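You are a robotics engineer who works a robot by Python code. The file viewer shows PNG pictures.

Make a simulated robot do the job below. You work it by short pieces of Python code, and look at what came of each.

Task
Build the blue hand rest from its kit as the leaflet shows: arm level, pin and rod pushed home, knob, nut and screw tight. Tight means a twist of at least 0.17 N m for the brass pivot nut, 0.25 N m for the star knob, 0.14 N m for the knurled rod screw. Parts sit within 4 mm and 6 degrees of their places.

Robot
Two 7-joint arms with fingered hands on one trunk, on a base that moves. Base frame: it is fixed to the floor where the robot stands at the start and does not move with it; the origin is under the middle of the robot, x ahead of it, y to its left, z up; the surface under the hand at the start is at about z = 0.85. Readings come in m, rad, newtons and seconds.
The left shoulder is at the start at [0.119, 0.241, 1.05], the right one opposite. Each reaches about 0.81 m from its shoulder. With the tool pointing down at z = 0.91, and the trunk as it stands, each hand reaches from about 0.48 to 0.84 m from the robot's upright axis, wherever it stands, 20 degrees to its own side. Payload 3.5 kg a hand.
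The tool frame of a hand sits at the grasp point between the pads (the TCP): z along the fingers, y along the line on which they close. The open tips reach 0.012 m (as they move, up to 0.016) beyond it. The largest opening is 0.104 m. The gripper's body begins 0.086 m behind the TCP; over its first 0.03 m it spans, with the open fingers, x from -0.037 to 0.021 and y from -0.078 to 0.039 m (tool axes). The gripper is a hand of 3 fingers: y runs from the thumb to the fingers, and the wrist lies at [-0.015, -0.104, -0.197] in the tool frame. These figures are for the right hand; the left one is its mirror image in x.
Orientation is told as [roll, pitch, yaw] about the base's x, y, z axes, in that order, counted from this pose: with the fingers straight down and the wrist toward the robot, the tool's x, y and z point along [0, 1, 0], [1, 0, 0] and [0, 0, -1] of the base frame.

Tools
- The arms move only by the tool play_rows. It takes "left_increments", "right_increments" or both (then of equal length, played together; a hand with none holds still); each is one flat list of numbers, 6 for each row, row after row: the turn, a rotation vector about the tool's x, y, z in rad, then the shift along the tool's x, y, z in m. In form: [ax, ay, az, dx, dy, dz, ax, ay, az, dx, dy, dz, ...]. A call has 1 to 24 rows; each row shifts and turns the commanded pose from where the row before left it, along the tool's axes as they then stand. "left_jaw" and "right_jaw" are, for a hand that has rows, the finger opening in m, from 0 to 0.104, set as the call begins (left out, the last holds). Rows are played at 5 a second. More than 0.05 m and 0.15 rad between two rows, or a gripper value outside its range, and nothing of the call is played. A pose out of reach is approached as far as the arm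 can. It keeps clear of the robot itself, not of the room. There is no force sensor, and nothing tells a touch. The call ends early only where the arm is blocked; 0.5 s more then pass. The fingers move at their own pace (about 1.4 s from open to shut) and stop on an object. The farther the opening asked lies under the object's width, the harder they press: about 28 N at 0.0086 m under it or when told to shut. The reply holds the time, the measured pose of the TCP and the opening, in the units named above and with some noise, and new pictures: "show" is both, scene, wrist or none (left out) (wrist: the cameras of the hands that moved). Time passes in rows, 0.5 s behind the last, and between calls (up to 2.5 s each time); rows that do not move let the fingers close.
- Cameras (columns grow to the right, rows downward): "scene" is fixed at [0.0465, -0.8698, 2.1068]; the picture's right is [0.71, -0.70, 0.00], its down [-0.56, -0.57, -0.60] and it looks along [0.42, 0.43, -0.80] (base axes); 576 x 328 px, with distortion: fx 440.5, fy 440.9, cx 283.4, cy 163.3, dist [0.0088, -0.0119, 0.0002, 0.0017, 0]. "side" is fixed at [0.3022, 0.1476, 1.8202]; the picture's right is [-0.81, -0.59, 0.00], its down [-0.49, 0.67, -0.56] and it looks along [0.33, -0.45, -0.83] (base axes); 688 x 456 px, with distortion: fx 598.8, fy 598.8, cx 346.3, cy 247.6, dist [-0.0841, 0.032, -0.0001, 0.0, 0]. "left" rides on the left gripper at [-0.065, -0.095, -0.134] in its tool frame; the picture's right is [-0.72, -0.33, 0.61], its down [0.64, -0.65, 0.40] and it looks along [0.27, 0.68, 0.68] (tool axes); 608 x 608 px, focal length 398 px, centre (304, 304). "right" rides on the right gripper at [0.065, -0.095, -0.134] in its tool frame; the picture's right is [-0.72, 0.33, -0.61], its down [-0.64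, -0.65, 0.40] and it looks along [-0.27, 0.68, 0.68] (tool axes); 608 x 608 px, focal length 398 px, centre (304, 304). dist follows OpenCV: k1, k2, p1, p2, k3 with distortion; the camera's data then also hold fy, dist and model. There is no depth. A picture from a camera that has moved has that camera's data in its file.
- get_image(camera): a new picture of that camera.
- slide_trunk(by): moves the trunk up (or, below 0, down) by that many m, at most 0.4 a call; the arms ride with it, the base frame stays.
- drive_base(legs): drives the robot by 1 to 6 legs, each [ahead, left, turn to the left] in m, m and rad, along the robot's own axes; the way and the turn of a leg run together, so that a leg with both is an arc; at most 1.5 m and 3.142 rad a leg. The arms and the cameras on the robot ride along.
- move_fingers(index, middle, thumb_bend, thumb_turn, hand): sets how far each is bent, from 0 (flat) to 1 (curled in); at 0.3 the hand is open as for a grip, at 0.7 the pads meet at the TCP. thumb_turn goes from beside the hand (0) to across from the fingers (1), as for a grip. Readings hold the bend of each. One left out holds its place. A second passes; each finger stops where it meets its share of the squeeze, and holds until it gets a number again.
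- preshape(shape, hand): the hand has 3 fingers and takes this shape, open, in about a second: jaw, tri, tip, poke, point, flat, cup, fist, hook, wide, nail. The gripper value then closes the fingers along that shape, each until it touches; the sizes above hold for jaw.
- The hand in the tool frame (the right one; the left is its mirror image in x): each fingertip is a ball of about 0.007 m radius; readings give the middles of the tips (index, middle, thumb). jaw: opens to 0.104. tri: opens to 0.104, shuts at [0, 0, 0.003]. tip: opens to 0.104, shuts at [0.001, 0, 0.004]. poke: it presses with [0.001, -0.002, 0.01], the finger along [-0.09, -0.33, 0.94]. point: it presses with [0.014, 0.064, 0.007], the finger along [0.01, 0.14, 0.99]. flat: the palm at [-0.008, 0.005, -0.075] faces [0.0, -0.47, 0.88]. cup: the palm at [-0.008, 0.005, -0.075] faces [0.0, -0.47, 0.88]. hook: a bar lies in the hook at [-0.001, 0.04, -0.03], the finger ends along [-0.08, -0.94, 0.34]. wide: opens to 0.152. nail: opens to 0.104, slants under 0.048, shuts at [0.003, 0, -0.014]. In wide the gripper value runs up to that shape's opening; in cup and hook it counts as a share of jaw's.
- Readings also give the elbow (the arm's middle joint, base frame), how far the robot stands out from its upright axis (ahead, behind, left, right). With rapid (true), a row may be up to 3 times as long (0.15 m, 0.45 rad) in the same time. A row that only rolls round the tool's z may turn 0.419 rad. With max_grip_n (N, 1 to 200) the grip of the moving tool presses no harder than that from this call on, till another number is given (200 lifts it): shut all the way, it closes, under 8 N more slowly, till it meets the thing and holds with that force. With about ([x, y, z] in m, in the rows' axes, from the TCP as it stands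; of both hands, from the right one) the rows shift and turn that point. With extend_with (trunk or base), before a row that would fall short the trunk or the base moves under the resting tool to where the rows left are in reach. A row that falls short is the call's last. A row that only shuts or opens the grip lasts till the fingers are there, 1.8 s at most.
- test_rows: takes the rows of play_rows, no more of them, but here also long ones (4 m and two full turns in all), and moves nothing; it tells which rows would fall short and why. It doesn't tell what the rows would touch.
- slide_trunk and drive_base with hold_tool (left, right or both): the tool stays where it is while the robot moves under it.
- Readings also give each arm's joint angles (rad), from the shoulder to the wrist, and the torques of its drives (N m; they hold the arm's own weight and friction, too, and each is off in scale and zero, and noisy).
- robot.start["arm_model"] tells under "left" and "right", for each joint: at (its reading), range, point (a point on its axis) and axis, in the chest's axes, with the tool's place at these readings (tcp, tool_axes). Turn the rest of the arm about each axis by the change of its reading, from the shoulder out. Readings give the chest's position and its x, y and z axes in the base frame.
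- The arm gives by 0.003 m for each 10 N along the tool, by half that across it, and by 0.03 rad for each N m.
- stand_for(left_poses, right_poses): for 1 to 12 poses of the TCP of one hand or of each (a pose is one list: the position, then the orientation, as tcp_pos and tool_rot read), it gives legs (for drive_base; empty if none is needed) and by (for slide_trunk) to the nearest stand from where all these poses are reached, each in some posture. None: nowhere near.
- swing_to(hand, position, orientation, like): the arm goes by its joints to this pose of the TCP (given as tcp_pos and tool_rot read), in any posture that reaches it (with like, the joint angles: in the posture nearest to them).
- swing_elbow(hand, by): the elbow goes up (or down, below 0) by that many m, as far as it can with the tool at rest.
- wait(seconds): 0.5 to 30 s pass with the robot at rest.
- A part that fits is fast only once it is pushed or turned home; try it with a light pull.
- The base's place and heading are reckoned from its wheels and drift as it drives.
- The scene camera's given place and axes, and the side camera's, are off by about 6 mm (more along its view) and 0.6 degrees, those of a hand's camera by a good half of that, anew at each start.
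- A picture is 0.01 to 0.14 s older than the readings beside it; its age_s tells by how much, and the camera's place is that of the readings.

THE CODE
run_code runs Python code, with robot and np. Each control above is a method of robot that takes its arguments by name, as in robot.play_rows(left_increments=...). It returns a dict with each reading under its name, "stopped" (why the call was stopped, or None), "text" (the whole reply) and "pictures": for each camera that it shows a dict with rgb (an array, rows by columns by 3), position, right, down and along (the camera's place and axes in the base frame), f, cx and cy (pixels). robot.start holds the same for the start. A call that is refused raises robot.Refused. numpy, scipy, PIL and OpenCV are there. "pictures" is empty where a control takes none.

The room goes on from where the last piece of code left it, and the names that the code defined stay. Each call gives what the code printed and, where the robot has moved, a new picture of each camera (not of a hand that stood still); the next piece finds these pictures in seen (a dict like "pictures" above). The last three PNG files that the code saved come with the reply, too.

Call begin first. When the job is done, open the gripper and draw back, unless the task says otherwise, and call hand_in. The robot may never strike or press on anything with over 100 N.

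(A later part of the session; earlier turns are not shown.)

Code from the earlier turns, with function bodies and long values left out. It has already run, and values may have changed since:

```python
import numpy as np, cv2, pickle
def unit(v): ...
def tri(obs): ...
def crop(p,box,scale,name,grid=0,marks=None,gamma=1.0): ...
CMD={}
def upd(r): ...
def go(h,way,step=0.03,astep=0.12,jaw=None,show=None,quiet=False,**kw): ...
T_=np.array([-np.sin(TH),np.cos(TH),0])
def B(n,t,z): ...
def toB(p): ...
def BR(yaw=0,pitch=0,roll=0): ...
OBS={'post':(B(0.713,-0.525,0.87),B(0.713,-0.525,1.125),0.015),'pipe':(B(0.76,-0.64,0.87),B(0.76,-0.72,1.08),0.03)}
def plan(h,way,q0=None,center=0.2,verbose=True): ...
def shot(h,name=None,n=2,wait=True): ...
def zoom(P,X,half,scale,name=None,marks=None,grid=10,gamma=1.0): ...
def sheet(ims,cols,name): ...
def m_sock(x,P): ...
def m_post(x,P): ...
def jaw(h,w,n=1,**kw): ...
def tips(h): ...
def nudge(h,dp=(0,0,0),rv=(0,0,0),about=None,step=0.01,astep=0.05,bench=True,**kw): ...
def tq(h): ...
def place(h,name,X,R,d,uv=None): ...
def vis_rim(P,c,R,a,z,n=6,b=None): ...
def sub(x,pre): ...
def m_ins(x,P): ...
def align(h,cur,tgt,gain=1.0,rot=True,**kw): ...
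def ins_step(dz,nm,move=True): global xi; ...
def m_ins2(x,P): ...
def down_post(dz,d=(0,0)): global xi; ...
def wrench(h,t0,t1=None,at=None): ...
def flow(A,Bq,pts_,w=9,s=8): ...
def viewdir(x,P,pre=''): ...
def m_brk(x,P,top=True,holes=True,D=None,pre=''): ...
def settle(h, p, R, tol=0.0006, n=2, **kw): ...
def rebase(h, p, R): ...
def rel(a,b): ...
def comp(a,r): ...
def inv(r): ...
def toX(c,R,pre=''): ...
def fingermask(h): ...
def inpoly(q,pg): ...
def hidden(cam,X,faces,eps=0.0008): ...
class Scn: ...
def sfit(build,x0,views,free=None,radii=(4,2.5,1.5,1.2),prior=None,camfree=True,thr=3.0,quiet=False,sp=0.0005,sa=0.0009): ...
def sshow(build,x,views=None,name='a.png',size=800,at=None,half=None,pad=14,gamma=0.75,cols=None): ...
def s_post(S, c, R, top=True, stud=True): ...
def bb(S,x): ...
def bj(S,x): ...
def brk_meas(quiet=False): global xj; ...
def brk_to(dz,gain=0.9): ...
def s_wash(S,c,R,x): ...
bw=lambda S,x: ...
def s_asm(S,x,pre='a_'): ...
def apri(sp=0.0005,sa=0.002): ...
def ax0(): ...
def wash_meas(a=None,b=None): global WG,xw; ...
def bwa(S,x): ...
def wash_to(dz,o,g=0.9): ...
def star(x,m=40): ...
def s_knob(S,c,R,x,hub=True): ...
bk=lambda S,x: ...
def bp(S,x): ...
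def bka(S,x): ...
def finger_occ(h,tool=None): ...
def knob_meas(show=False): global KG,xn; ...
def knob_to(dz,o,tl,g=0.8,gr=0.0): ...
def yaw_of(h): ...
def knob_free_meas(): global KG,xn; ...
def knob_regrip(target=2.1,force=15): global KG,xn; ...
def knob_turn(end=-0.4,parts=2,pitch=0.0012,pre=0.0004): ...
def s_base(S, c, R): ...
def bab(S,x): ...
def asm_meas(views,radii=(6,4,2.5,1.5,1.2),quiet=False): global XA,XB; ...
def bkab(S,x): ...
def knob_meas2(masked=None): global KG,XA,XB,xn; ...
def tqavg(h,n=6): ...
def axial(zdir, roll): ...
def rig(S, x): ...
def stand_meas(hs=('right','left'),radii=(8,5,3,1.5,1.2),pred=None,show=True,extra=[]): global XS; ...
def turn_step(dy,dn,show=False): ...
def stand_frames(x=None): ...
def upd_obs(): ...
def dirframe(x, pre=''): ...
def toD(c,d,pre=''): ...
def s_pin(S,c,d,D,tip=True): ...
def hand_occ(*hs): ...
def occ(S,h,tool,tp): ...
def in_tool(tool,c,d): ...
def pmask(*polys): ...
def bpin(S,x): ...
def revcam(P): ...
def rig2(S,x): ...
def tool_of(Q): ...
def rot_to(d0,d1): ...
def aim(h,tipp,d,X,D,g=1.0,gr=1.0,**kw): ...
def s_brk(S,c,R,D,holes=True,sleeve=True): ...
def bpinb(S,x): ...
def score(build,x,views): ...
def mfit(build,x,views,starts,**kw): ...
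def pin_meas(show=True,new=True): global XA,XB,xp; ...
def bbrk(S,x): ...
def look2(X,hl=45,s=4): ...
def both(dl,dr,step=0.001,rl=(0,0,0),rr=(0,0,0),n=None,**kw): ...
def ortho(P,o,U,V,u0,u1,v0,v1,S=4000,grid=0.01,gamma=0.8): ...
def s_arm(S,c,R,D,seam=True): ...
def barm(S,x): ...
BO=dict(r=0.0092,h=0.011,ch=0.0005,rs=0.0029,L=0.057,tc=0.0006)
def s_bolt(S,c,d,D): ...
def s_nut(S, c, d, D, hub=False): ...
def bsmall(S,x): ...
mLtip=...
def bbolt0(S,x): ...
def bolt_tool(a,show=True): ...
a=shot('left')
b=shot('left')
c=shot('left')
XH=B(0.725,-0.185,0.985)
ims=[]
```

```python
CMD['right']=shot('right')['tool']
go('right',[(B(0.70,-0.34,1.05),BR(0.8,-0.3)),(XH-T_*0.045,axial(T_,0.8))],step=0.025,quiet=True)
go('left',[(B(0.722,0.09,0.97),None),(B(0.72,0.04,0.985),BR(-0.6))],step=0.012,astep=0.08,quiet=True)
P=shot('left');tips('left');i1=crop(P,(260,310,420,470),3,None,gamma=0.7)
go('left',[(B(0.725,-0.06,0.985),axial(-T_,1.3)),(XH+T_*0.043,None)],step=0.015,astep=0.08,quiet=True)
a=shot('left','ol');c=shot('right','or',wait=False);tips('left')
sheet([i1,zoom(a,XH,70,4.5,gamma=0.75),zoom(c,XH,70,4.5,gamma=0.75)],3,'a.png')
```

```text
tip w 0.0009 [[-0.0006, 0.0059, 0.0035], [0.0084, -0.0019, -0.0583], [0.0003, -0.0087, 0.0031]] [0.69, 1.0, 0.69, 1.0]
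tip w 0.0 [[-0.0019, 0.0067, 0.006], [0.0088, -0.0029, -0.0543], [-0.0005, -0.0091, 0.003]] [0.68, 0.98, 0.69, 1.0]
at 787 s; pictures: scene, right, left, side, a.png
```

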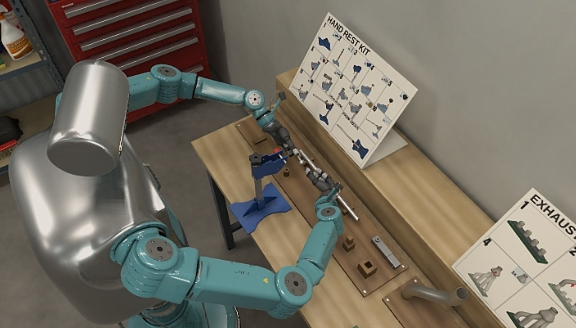

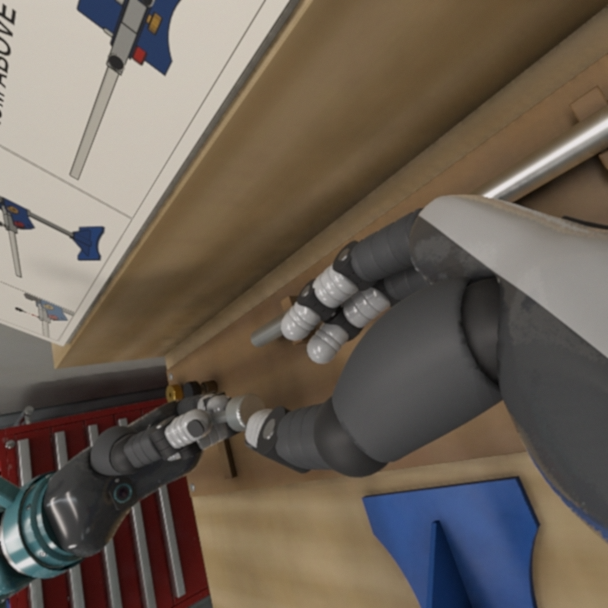

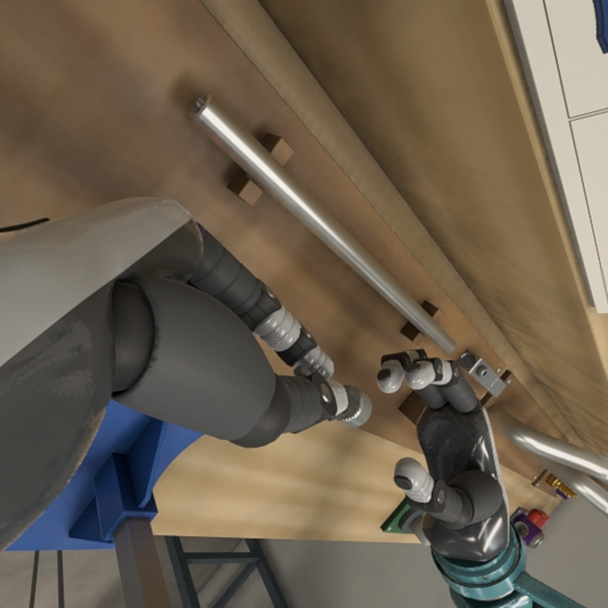

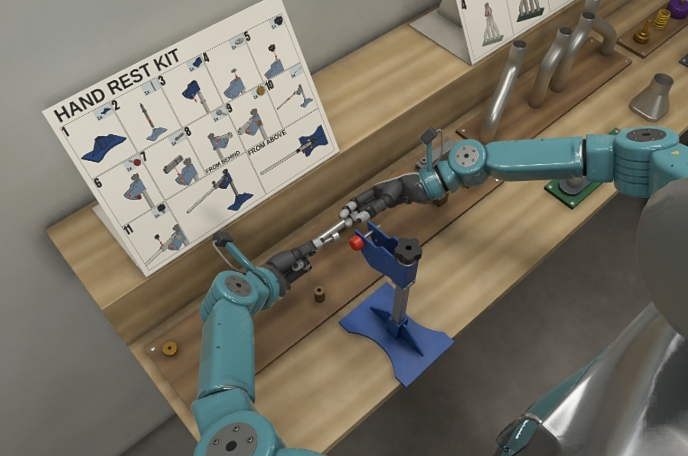

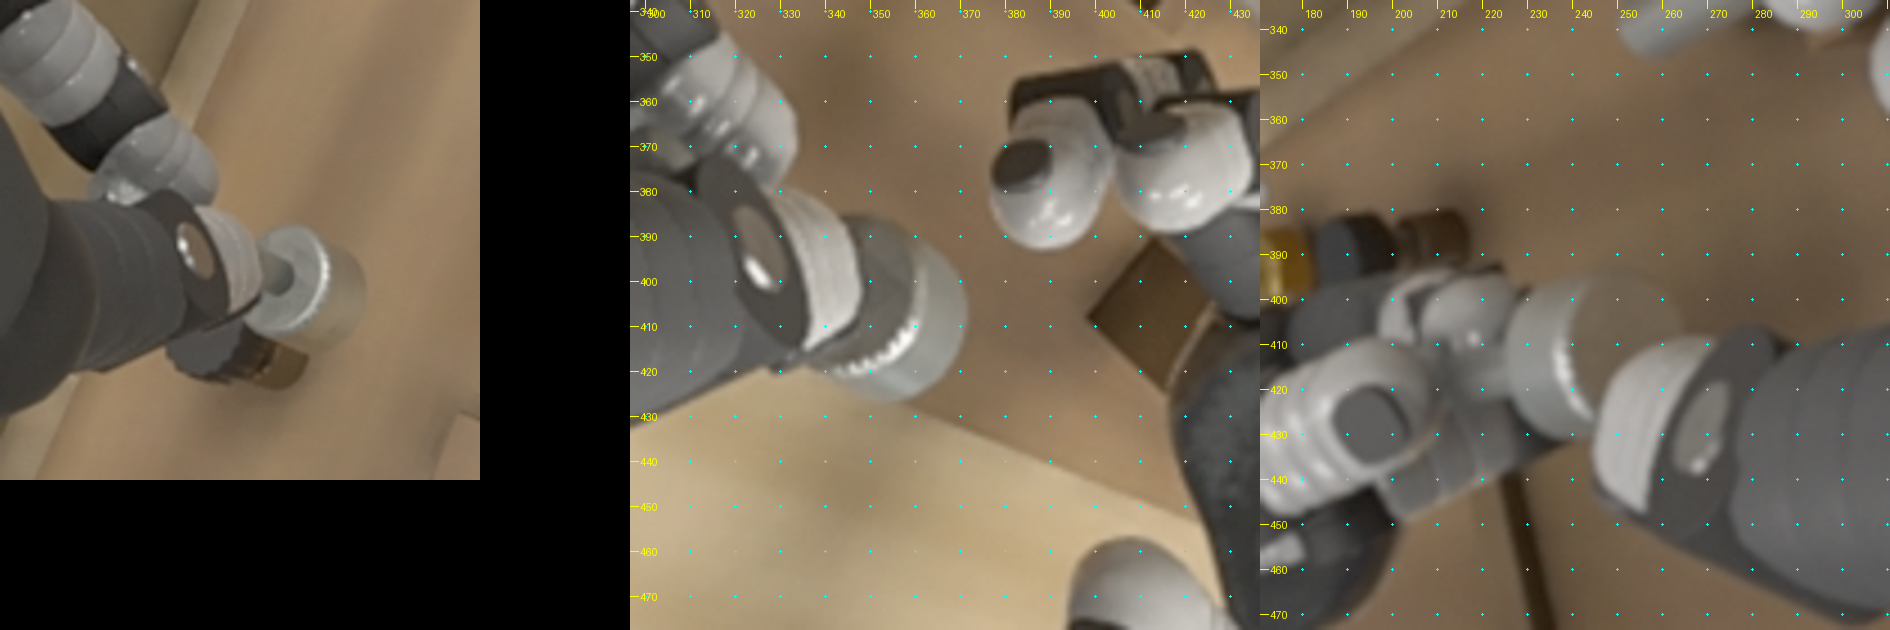

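```python
mLtipc=pmask([(0,225),(160,190),(210,215),(280,285),(337,355),(336,378),(350,392),(351,410),(336,420),(290,440),(262,452),(212,450),(112,412),(62,484),(0,550)])
mRtri=pmask([(608,200),(430,190),(400,215),(335,240),(278,300),(280,340),(315,368),(345,355),(322,400),(270,404),(250,412),(242,428),(243,448),(290,478),(375,480),(505,415),(541,494),(608,555)])
def bhead(S,x):
    c,d=dirframe(x);D=BO
    S.cyl(c+d*D['ch'],c+d*(D['h']-D['ch']),D['r'],6,32,crease=True)
def head_meas(a,c,x0,show=True,radii=(4,3,2,1.2)):
    a['mask']=mLtipc;c['mask']=mRtri
    x=sfit(bhead,x0,[a,c],free=['n','t','z','dn','dz'],radii=radii,prior={'dn':(x0['dn'],0.04),'dz':(x0['dz'],0.04)},sp=0.0007,sa=0.002)
    cc,d=dirframe(x);pl=a['tool'][0]+a['tool'][1]@[-0.001,-0.001,0.004];print('pinch dist',(pl-cc)@d,'off',np.linalg.norm(np.cross(pl-cc,d)),'dir to pinch',toB(unit(pl-cc)))
    if show: sshow(bhead,x,size=700,at=cc,half=0.025)
    return x
cc,r_=tri([(a,(357,408)),(c,(251,409))]);pl=a['tool'][0]+a['tool'][1]@[-0.001,-0.001,0.004];print(r_,toB(cc),np.linalg.norm(pl-cc),toB(unit(pl-cc)))
xo=head_meas(a,c,toD(cc,unit(pl-cc)))
```

```text
[0.0002 0.0002] [ 0.7215 -0.1852  0.9805] 0.03763795149472257 [0.1268 0.9888 0.0788]
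fit n=0.7204(0.6) t=-0.1869(1.0) z=0.9797(0.7) dn=0.1186(10.9) dz=0.0986(10.8) | used [35, 33] of [59, 59] rms 0.26
pinch dist 0.03951055900944401 off 0.0012102017328841804 dir to pinch [0.1474 0.9845 0.0947]
at 787 s; pictures: a.png
```

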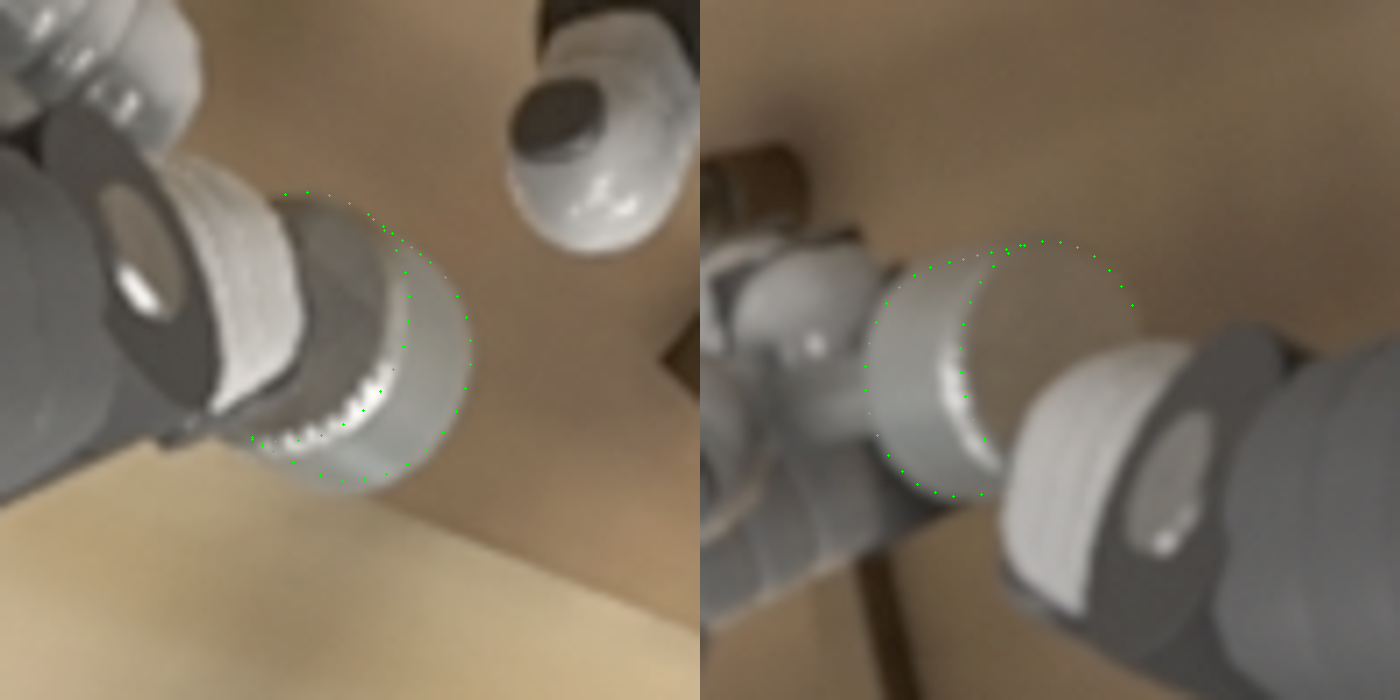

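```python
def head_go(gap,g=1.0,gr=1.0):
    cc,d=dirframe(xo);pl=a['tool'][0]+a['tool'][1]@[-0.001,-0.001,0.004];d=unit(d+unit(pl-cc))
    p,R=tool_of(sfit.views[1]);q=p+R@[0,0.0,-0.0007]
    print('face in right tool',(R.T@(cc-p)*1000).round(1),(R.T@d).round(3))
    aim('right',q,R[:,2],cc-d*gap,d,g=g,gr=gr,step=0.008,quiet=True)
head_go(0.014)
a=shot('left','ol');c=shot('right','or',wait=False);xo=head_meas(a,c,xo,show=False)
head_go(0.0)
a=shot('left','ol');c=shot('right','or',wait=False);xo=head_meas(a,c,xo)
cc,d=dirframe(xo);p,R=tool_of(sfit.views[1]);print('face in right tool',(R.T@(cc-p)*1000).round(1),(R.T@d).round(3))
```

```text
face in right tool [-6.8 -2.  43.2] [0.165 0.023 0.986]
fit n=0.7201(0.6) t=-0.1857(0.9) z=0.9796(0.6) dn=0.1743(9.3) dz=0.1024(10.6) | used [32, 42] of [59, 59] rms 0.23
pinch dist 0.03849296578250538 off 0.00028927369223122123 dir to pinch [0.1635 0.9814 0.1003]
face in right tool [-0.5  0.2 14.2] [0.022 0.024 0.999]
fit n=0.7204(0.6) t=-0.1860(0.8) z=0.9804(0.6) dn=0.0951(9.3) dz=0.0148(10.4) | used [37, 41] of [59, 59] rms 0.26
pinch dist 0.03853177336537995 off 0.0034457886120328484 dir to pinch [0.1557 0.9847 0.0788]
face in right tool [-0.1 -0.6 -2.2] [-0.112  0.014  0.994]
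at 790 s; pictures: scene, right, side, a.png
```

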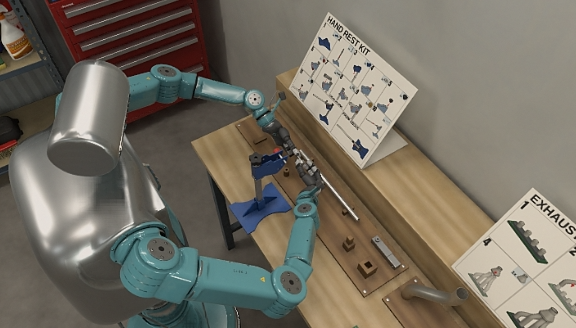

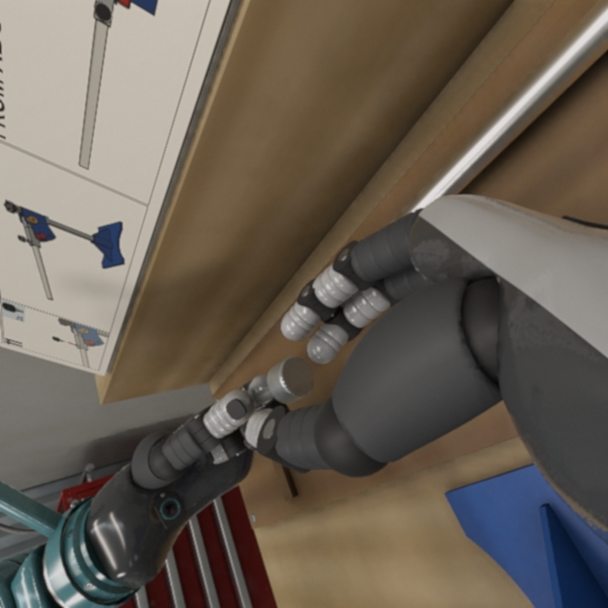

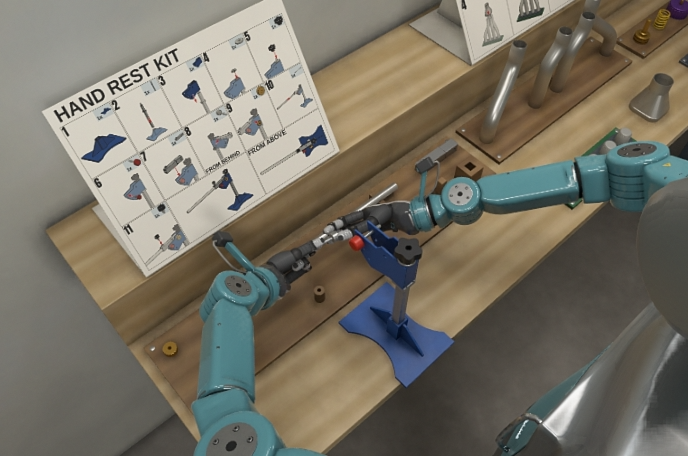

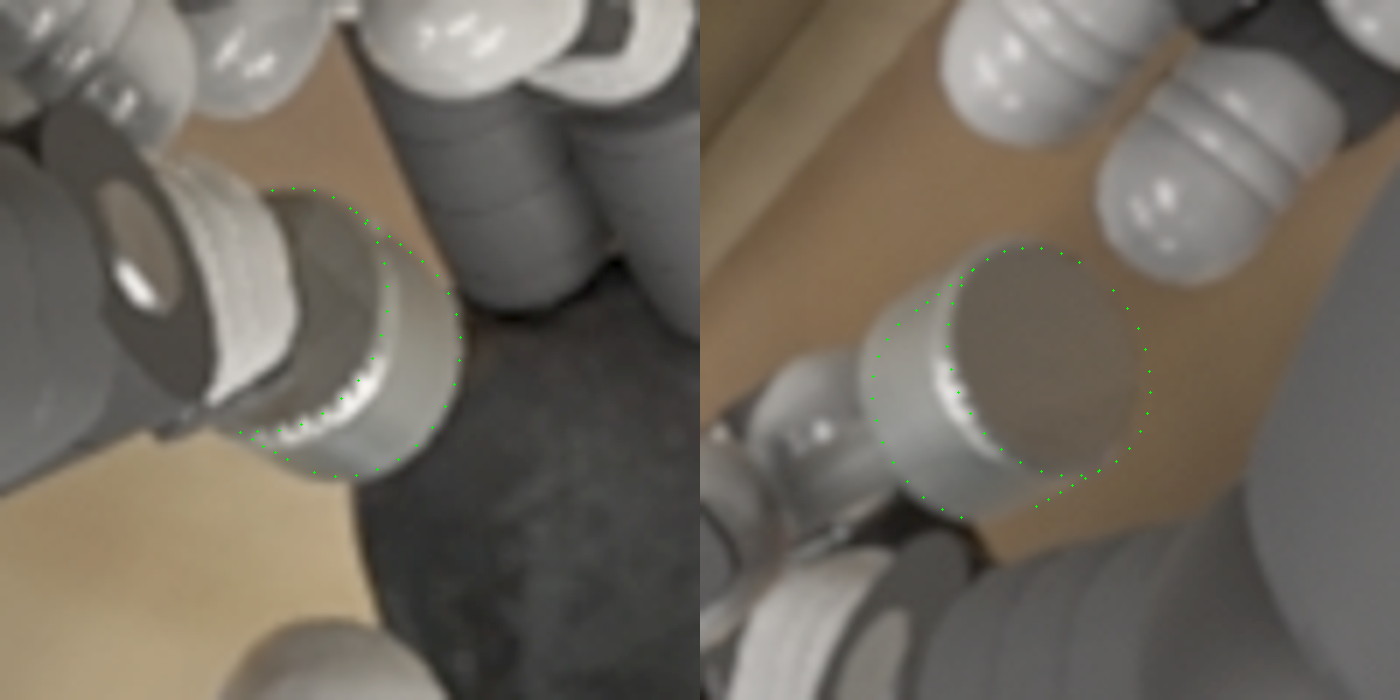

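```python
nudge('right',-CMD['right'][1][:,2]*0.0007,bench=False,quiet=True)
jaw('right',0.022,3);tips('right')
jaw('right',0.0,5,max_grip_n=7);tips('right');tips('left')
a=shot('left','ol');c=shot('right','or',wait=False)
jaw('right',0.0,4,max_grip_n=13);tips('right');c2=shot('right')
sheet([zoom(a,cc,55,5.5,gamma=0.75),zoom(c,cc,55,5.5,gamma=0.75),zoom(c2,cc,55,5.5,gamma=0.75)],3,'a.png')
```

```text
tri w 0.0225 [[0.0096, 0.0178, 0.0038], [-0.0098, 0.0171, 0.0045], [0.0007, -0.0187, 0.0029]] [0.62, 0.62, 0.61, 1.0]
tri w 0.0116 [[0.0088, 0.0116, 0.005], [-0.0095, 0.0119, 0.0031], [-0.0004, -0.014, 0.0036]] [0.66, 0.66, 0.65, 1.0]
tip w 0.0013 [[-0.0023, 0.0071, 0.0037], [0.0088, -0.0029, -0.0543], [0.0007, -0.0084, 0.0033]] [0.68, 0.98, 0.68, 1.0]
tri w 0.0103 [[0.0089, 0.0112, 0.0035], [-0.0087, 0.012, 0.0043], [0.0004, -0.0127, 0.0035]] [0.67, 0.66, 0.66, 1.0]
at 795 s; pictures: scene, right, side, a.png
```

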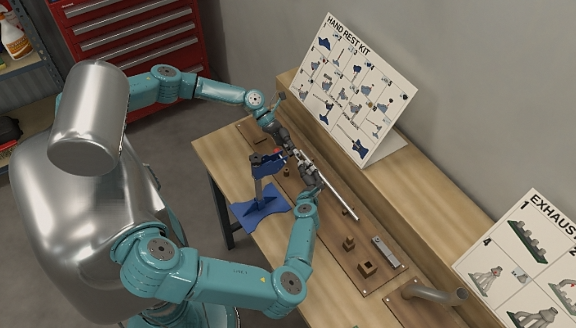

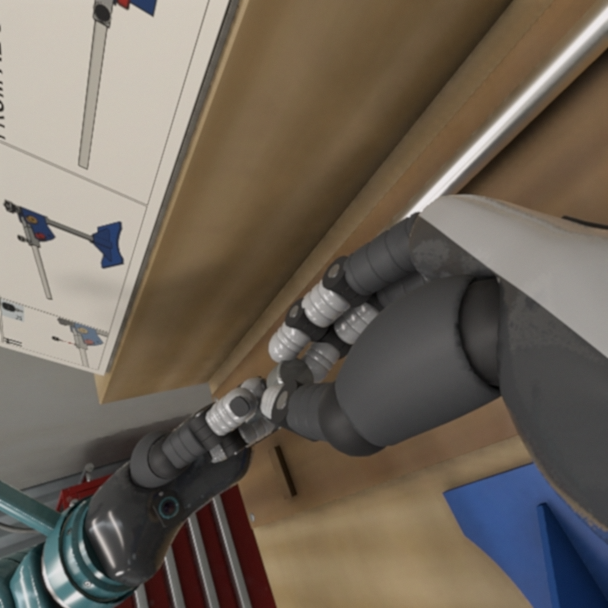

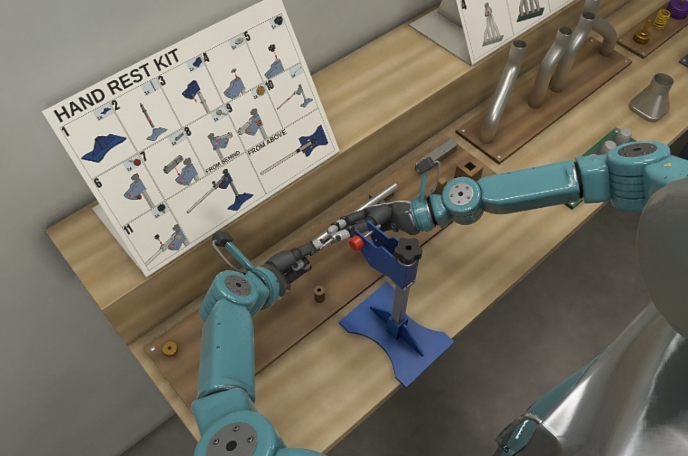

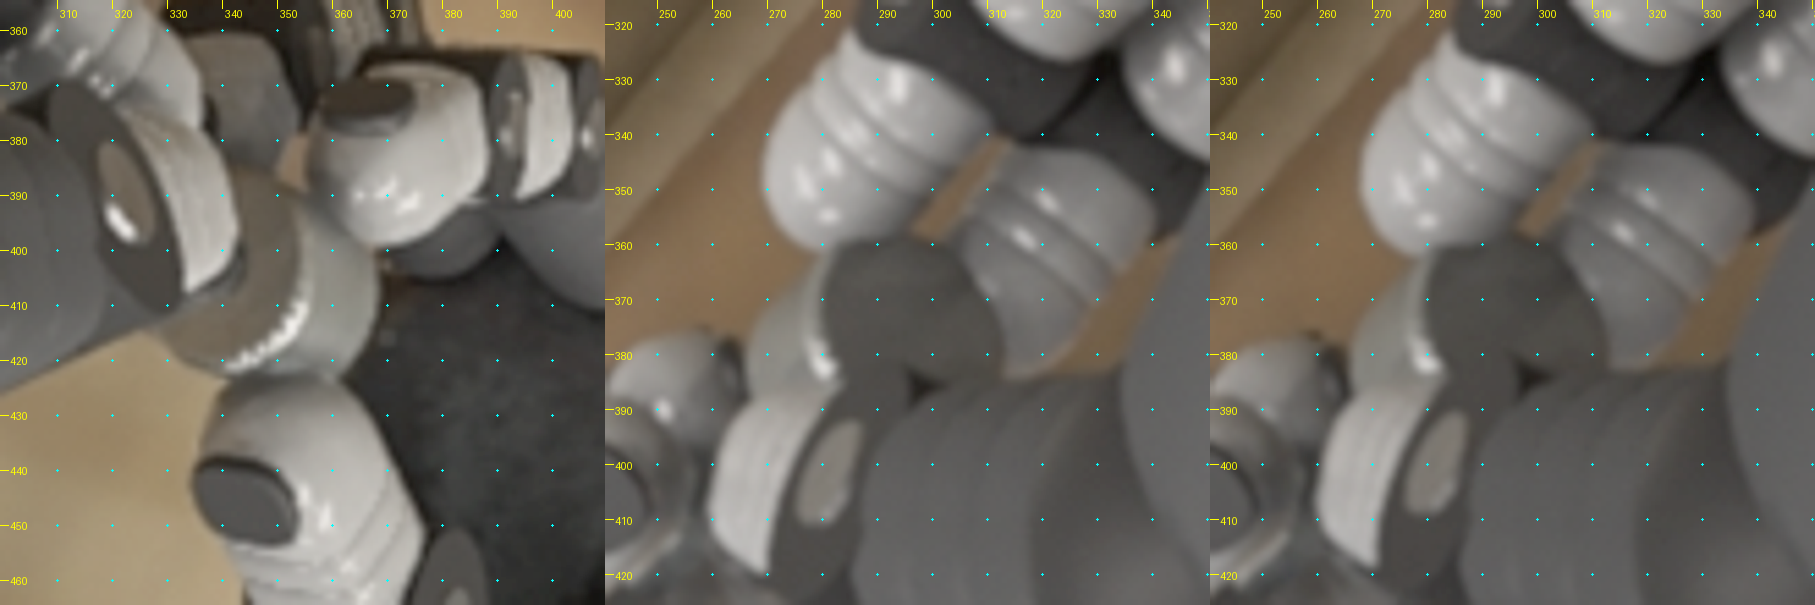

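```python
jaw('left',0.014,3);c=shot('right');tips('right')
jaw('left',0.03,3)
nudge('left',(0.004,0.05,0.004),step=0.01,quiet=True)
a=shot('left','ol');c2=shot('right','or',wait=False);tips('right')
X=c2['tool'][0]+c2['tool'][1][:,2]*0.025
sheet([zoom(c,X,70,4.3,gamma=0.75),zoom(c2,X,70,4.3,gamma=0.75),zoom(a,X,70,4.3,gamma=0.75)],3,'a.png')
```

```text
tri w 0.0102 [[0.0089, 0.0112, 0.0035], [-0.0087, 0.012, 0.0043], [0.0004, -0.0127, 0.0035]] [0.67, 0.66, 0.66, 1.0]
tri w 0.0095 [[0.0089, 0.0112, 0.0035], [-0.0093, 0.0118, 0.004], [0.0004, -0.0127, 0.0035]] [0.67, 0.66, 0.66, 1.0]
at 801 s; pictures: scene, left, side, a.png
```

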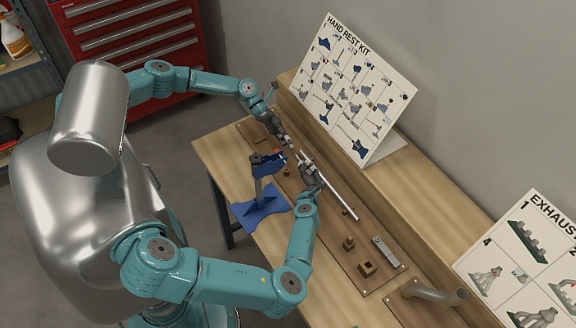

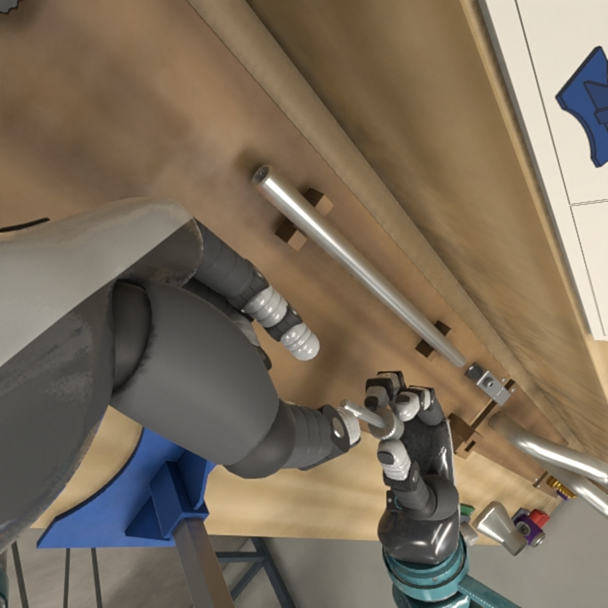

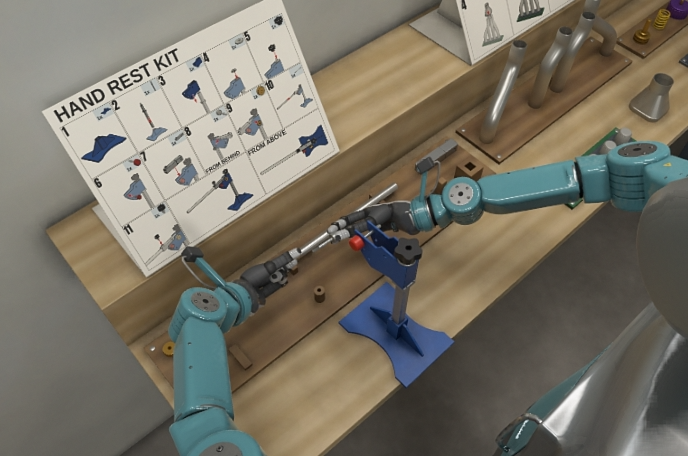

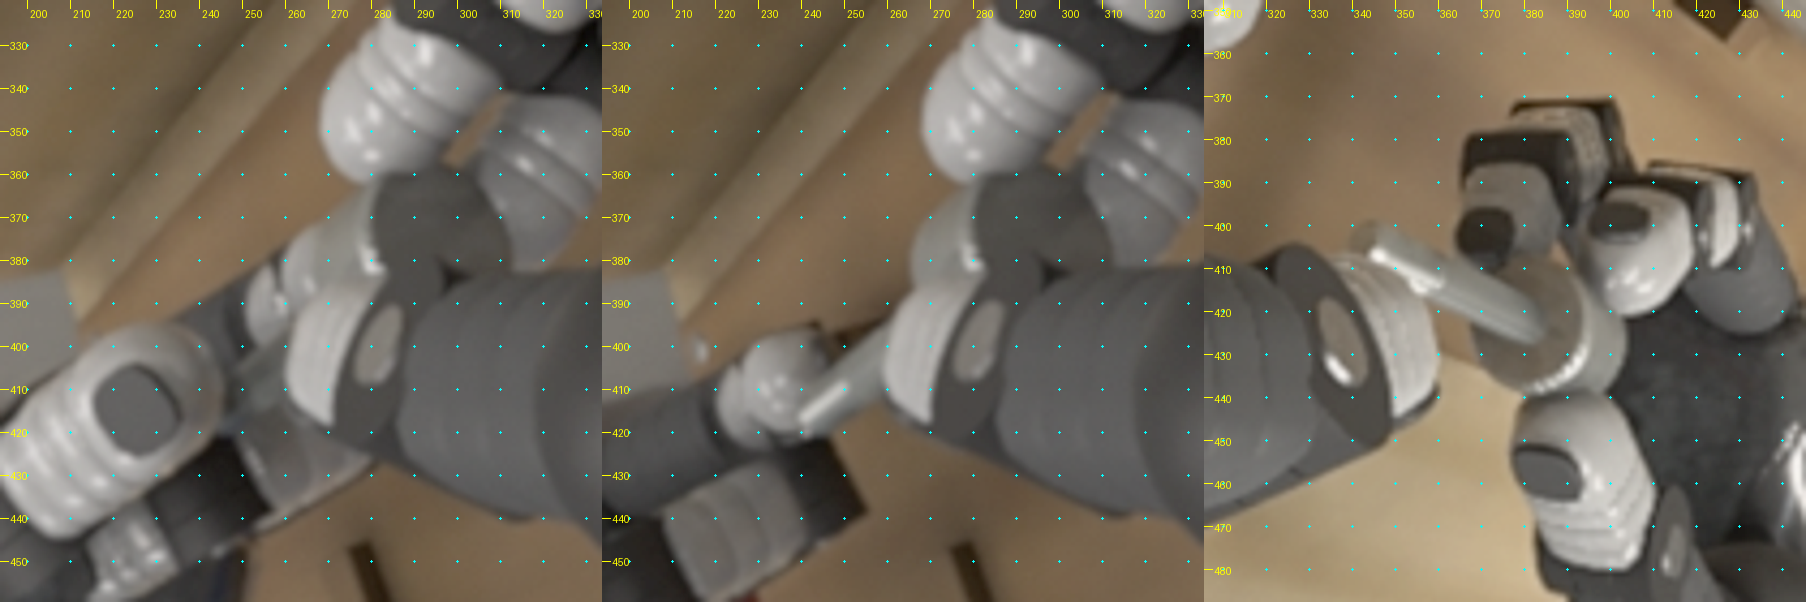

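```python
mRbolt=pmask([(608,200),(430,190),(400,215),(335,245),(285,310),(266,345),(268,360),(282,364),(300,356),(316,372),(314,384),(284,380),(266,386),(257,402),(258,420),(330,452),(375,460),(505,415),(541,494),(608,555)])
nudge('left',(0.025,0.0,-0.02),step=0.01,quiet=True)
a=shot('left','ol');c=shot('right','or',wait=False);a['mask']=mLtip;c['mask']=mRbolt
sheet([zoom(c,X,60,5.5,gamma=0.75),zoom(a,X,60,5.5,gamma=0.75)],2,'a.png')
```

```text
at 802 s; pictures: scene, left, side, a.png
```

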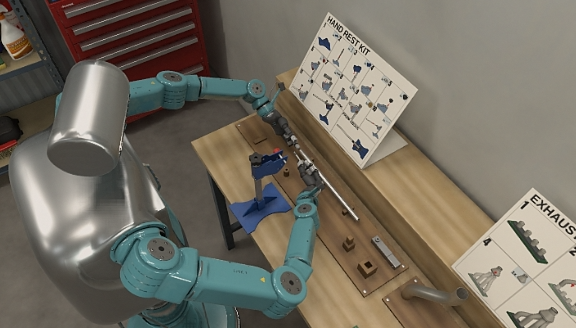

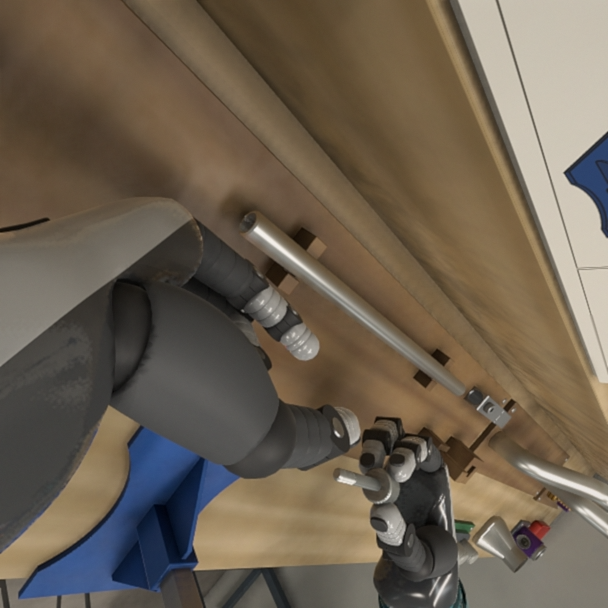

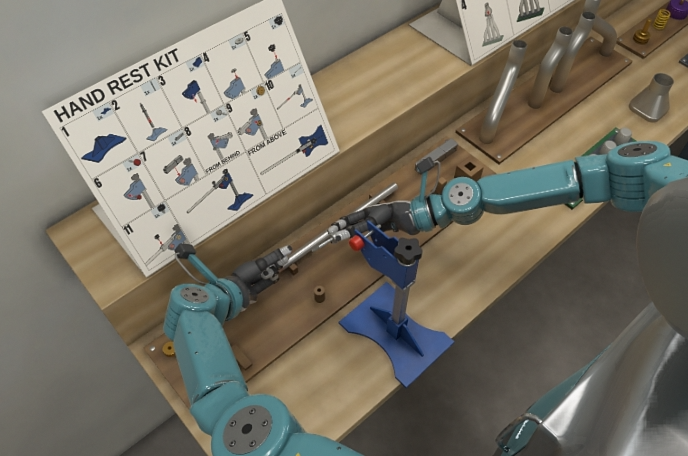

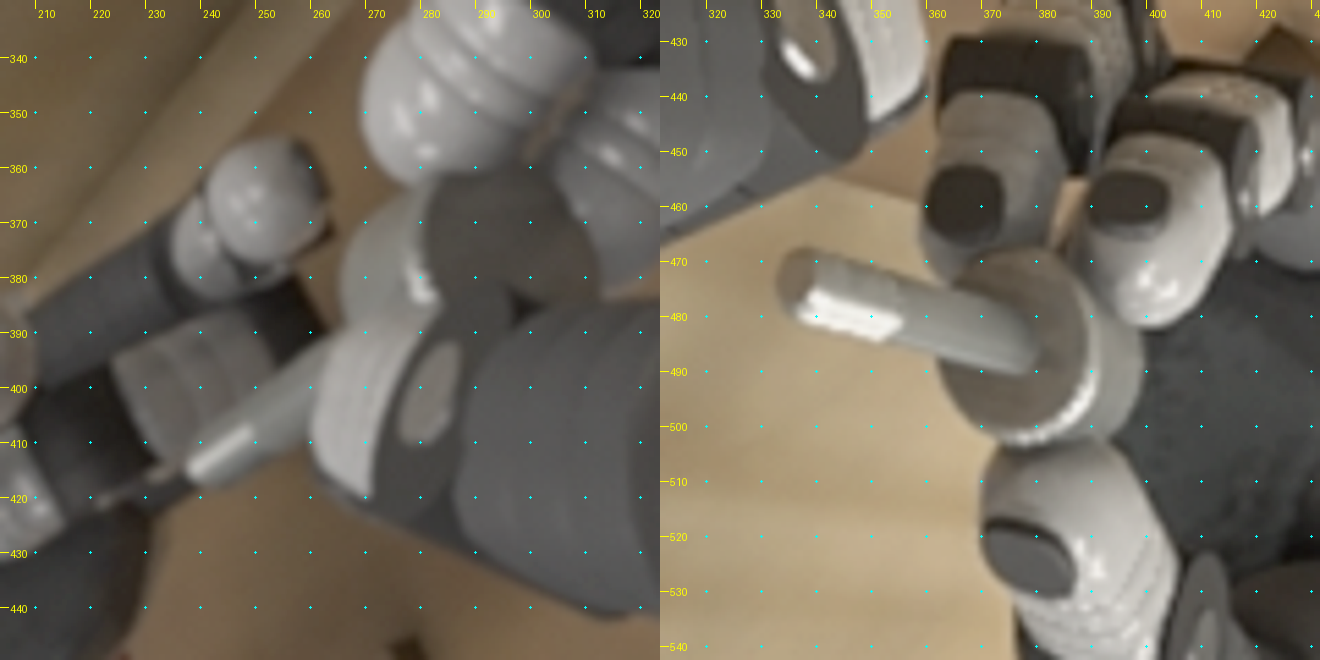

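```python
tp,r1=tri([(a,(337.5,474.5)),(c,(241,412))]);p,R=c['tool'];hd=p+R@[0,0,-0.001];print(r1,np.linalg.norm(tp-hd),R.T@(tp-p))
def bbolt(S,x): s_bolt(S,*dirframe(x),BO)
xo=sfit(bbolt,toD(hd,unit(tp-hd)),[a,c],free=['n','t','z','dn','dz'],radii=(4,3,2,1.2),sp=0.0007,sa=0.002)
OG=in_tool(tool_of(sfit.views[1]),*dirframe(xo));print(OG)
sshow(bbolt,xo,size=700,at=X,half=0.035)
```

```text
[0.0001 0.0001] 0.056899830978112936 [-0.0061 -0.0001  0.0556]
fit n=0.7200(0.6) t=-0.1849(0.8) z=0.9804(0.6) dn=0.0627(2.7) dz=0.0345(3.6) | used [66, 32] of [72, 66] rms 0.25
(array([0.0002, 0.0006, 0.0004]), array([-0.1232, -0.0216,  0.9921]))
at 802 s; pictures: a.png
```

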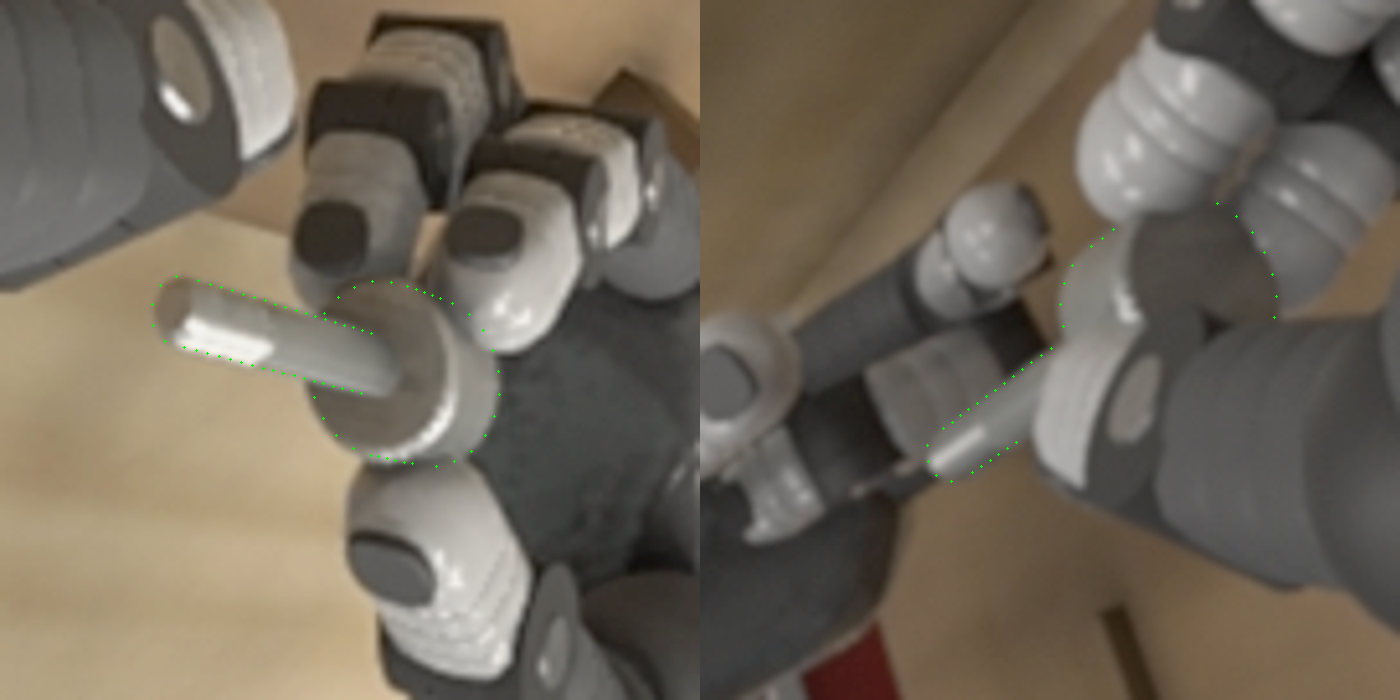

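```python
for i in range(4):
    upd(robot.wait(seconds=4))
    a=shot('left','ol');c=shot('right','or',wait=False);a['mask']=mLtip;c['mask']=mRbolt
    xo=sfit(bbolt,xo,[a,c],free=['n','t','z','dn','dz'],radii=(3,2,1.2),sp=0.0007,sa=0.002,quiet=True)
    g=in_tool(tool_of(sfit.views[1]),*dirframe(xo));print((g[0]*1000).round(2),g[1].round(3));tips('right')
sshow(bbolt,xo,size=700,at=X,half=0.035)
```

```text
[0.69 0.68 0.62] [-0.143 -0.025  0.989]
tri w 0.0101 [[0.0086, 0.0104, 0.0033], [-0.0076, 0.0118, 0.0033], [0.0, -0.0146, 0.0028]] [0.68, 0.66, 0.65, 1.0]
[0.52 1.2  1.36] [-0.158 -0.035  0.987]
tri w 0.0096 [[0.0092, 0.0105, 0.0049], [-0.0076, 0.0118, 0.0033], [0.0, -0.0146, 0.0028]] [0.67, 0.66, 0.65, 1.0]
[-0.55  1.43  1.29] [-0.145 -0.03   0.989]
tri w 0.0112 [[0.0077, 0.0108, 0.0025], [-0.0101, 0.0121, 0.0027], [0.0, -0.0146, 0.0028]] [0.68, 0.68, 0.65, 1.0]
[-0.37  2.11  1.63] [-0.155 -0.041  0.987]
tri w 0.0113 [[0.008, 0.0106, 0.004], [-0.01, 0.0118, 0.0024], [-0.0001, -0.0128, 0.003]] [0.67, 0.67, 0.65, 1.0]
at 820 s; pictures: scene, side, a.png
```

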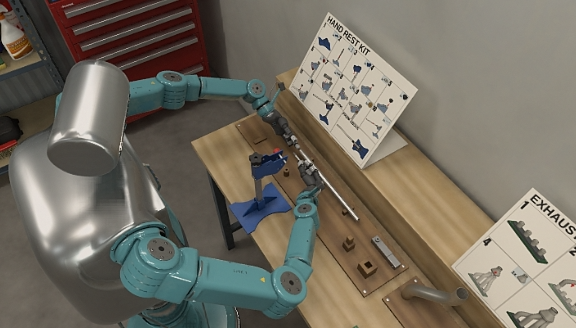

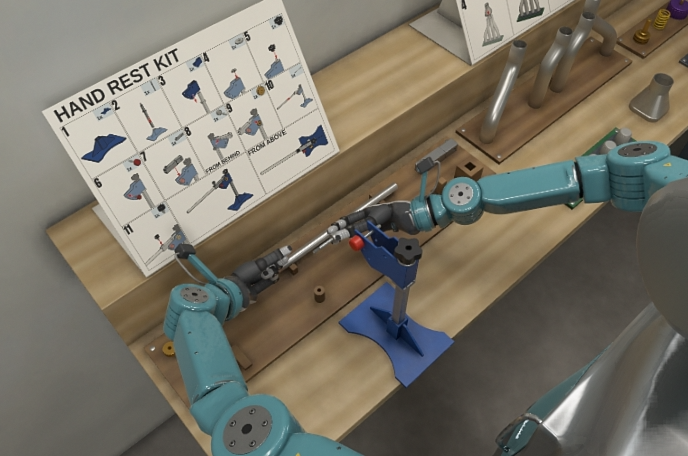

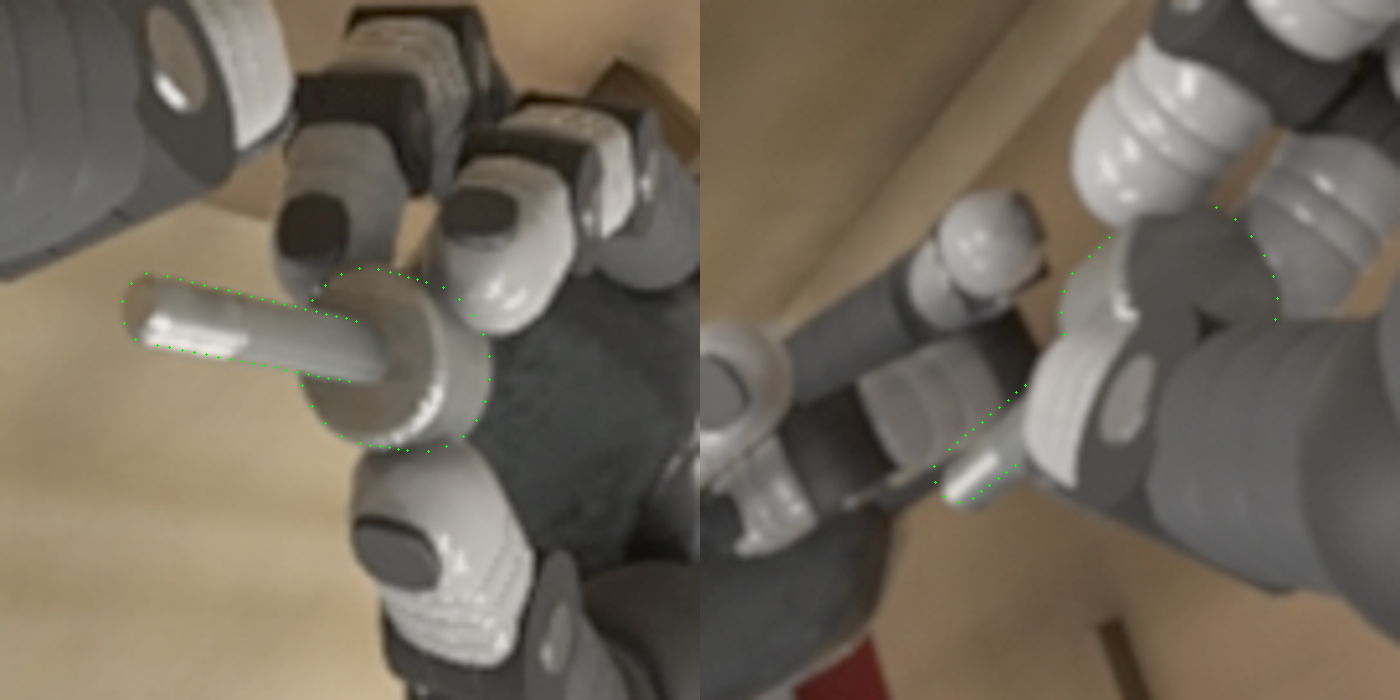

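```python
def bolt_meas(new=True,radii=(5,3,2,1.2),show=False,ml=None):
    global xo,a,c
    if new: a=shot('left','ol',n=1);c=shot('right','or',n=1,wait=False)
    a['mask']=mLtip if ml is None else ml;c['mask']=mRbolt
    xo=mfit(bbolt,xo,[a,c],[{},{'dz':-0.04,'dn':-0.02},{'dz':0.04}],free=['n','t','z','dn','dz'],radii=radii,sp=0.0007,sa=0.002)
    g=in_tool(tool_of(sfit.views[1]),*dirframe(xo));print('in right',(g[0]*1000).round(2),g[1].round(3))
    if show: sshow(bbolt,xo,size=700,at=dirframe(xo)[0]+dirframe(xo)[1]*0.025,half=0.035)
    return dirframe(xo)
cc,d=bolt_meas(new=False)
pl_t=np.array([-0.0005,-0.001,0.004]);p,R=tool_of(sfit.views[0]);tg=cc+d*0.040
nudge('left',tg+d*0.035-(p+R@pl_t),bench=False,step=0.015,quiet=True)
nudge('left',-d*0.035,bench=False,step=0.012,quiet=True)
cc,d=bolt_meas(show=True);p,R=tool_of(sfit.views[0]);print('shank point in left',(R.T@(cc+d*0.04-p)*1000).round(1),(R.T@d).round(3))
```

```text
score 0.62 n=0.7203 t=-0.1847 z=0.9800 dn=0.0053 dz=0.0043
in right [0.14 1.26 0.63] [-0.183 -0.039  0.982]
score 0.61 n=0.7201 t=-0.1859 z=0.9805 dn=0.0297 dz=0.0098
in right [ 0.51  0.28 -0.39] [-0.161 -0.027  0.987]
shank point in left [-1.8 -0.4  4.7] [-0.032  0.001 -0.999]
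at 823 s; pictures: scene, left, side, a.png
```

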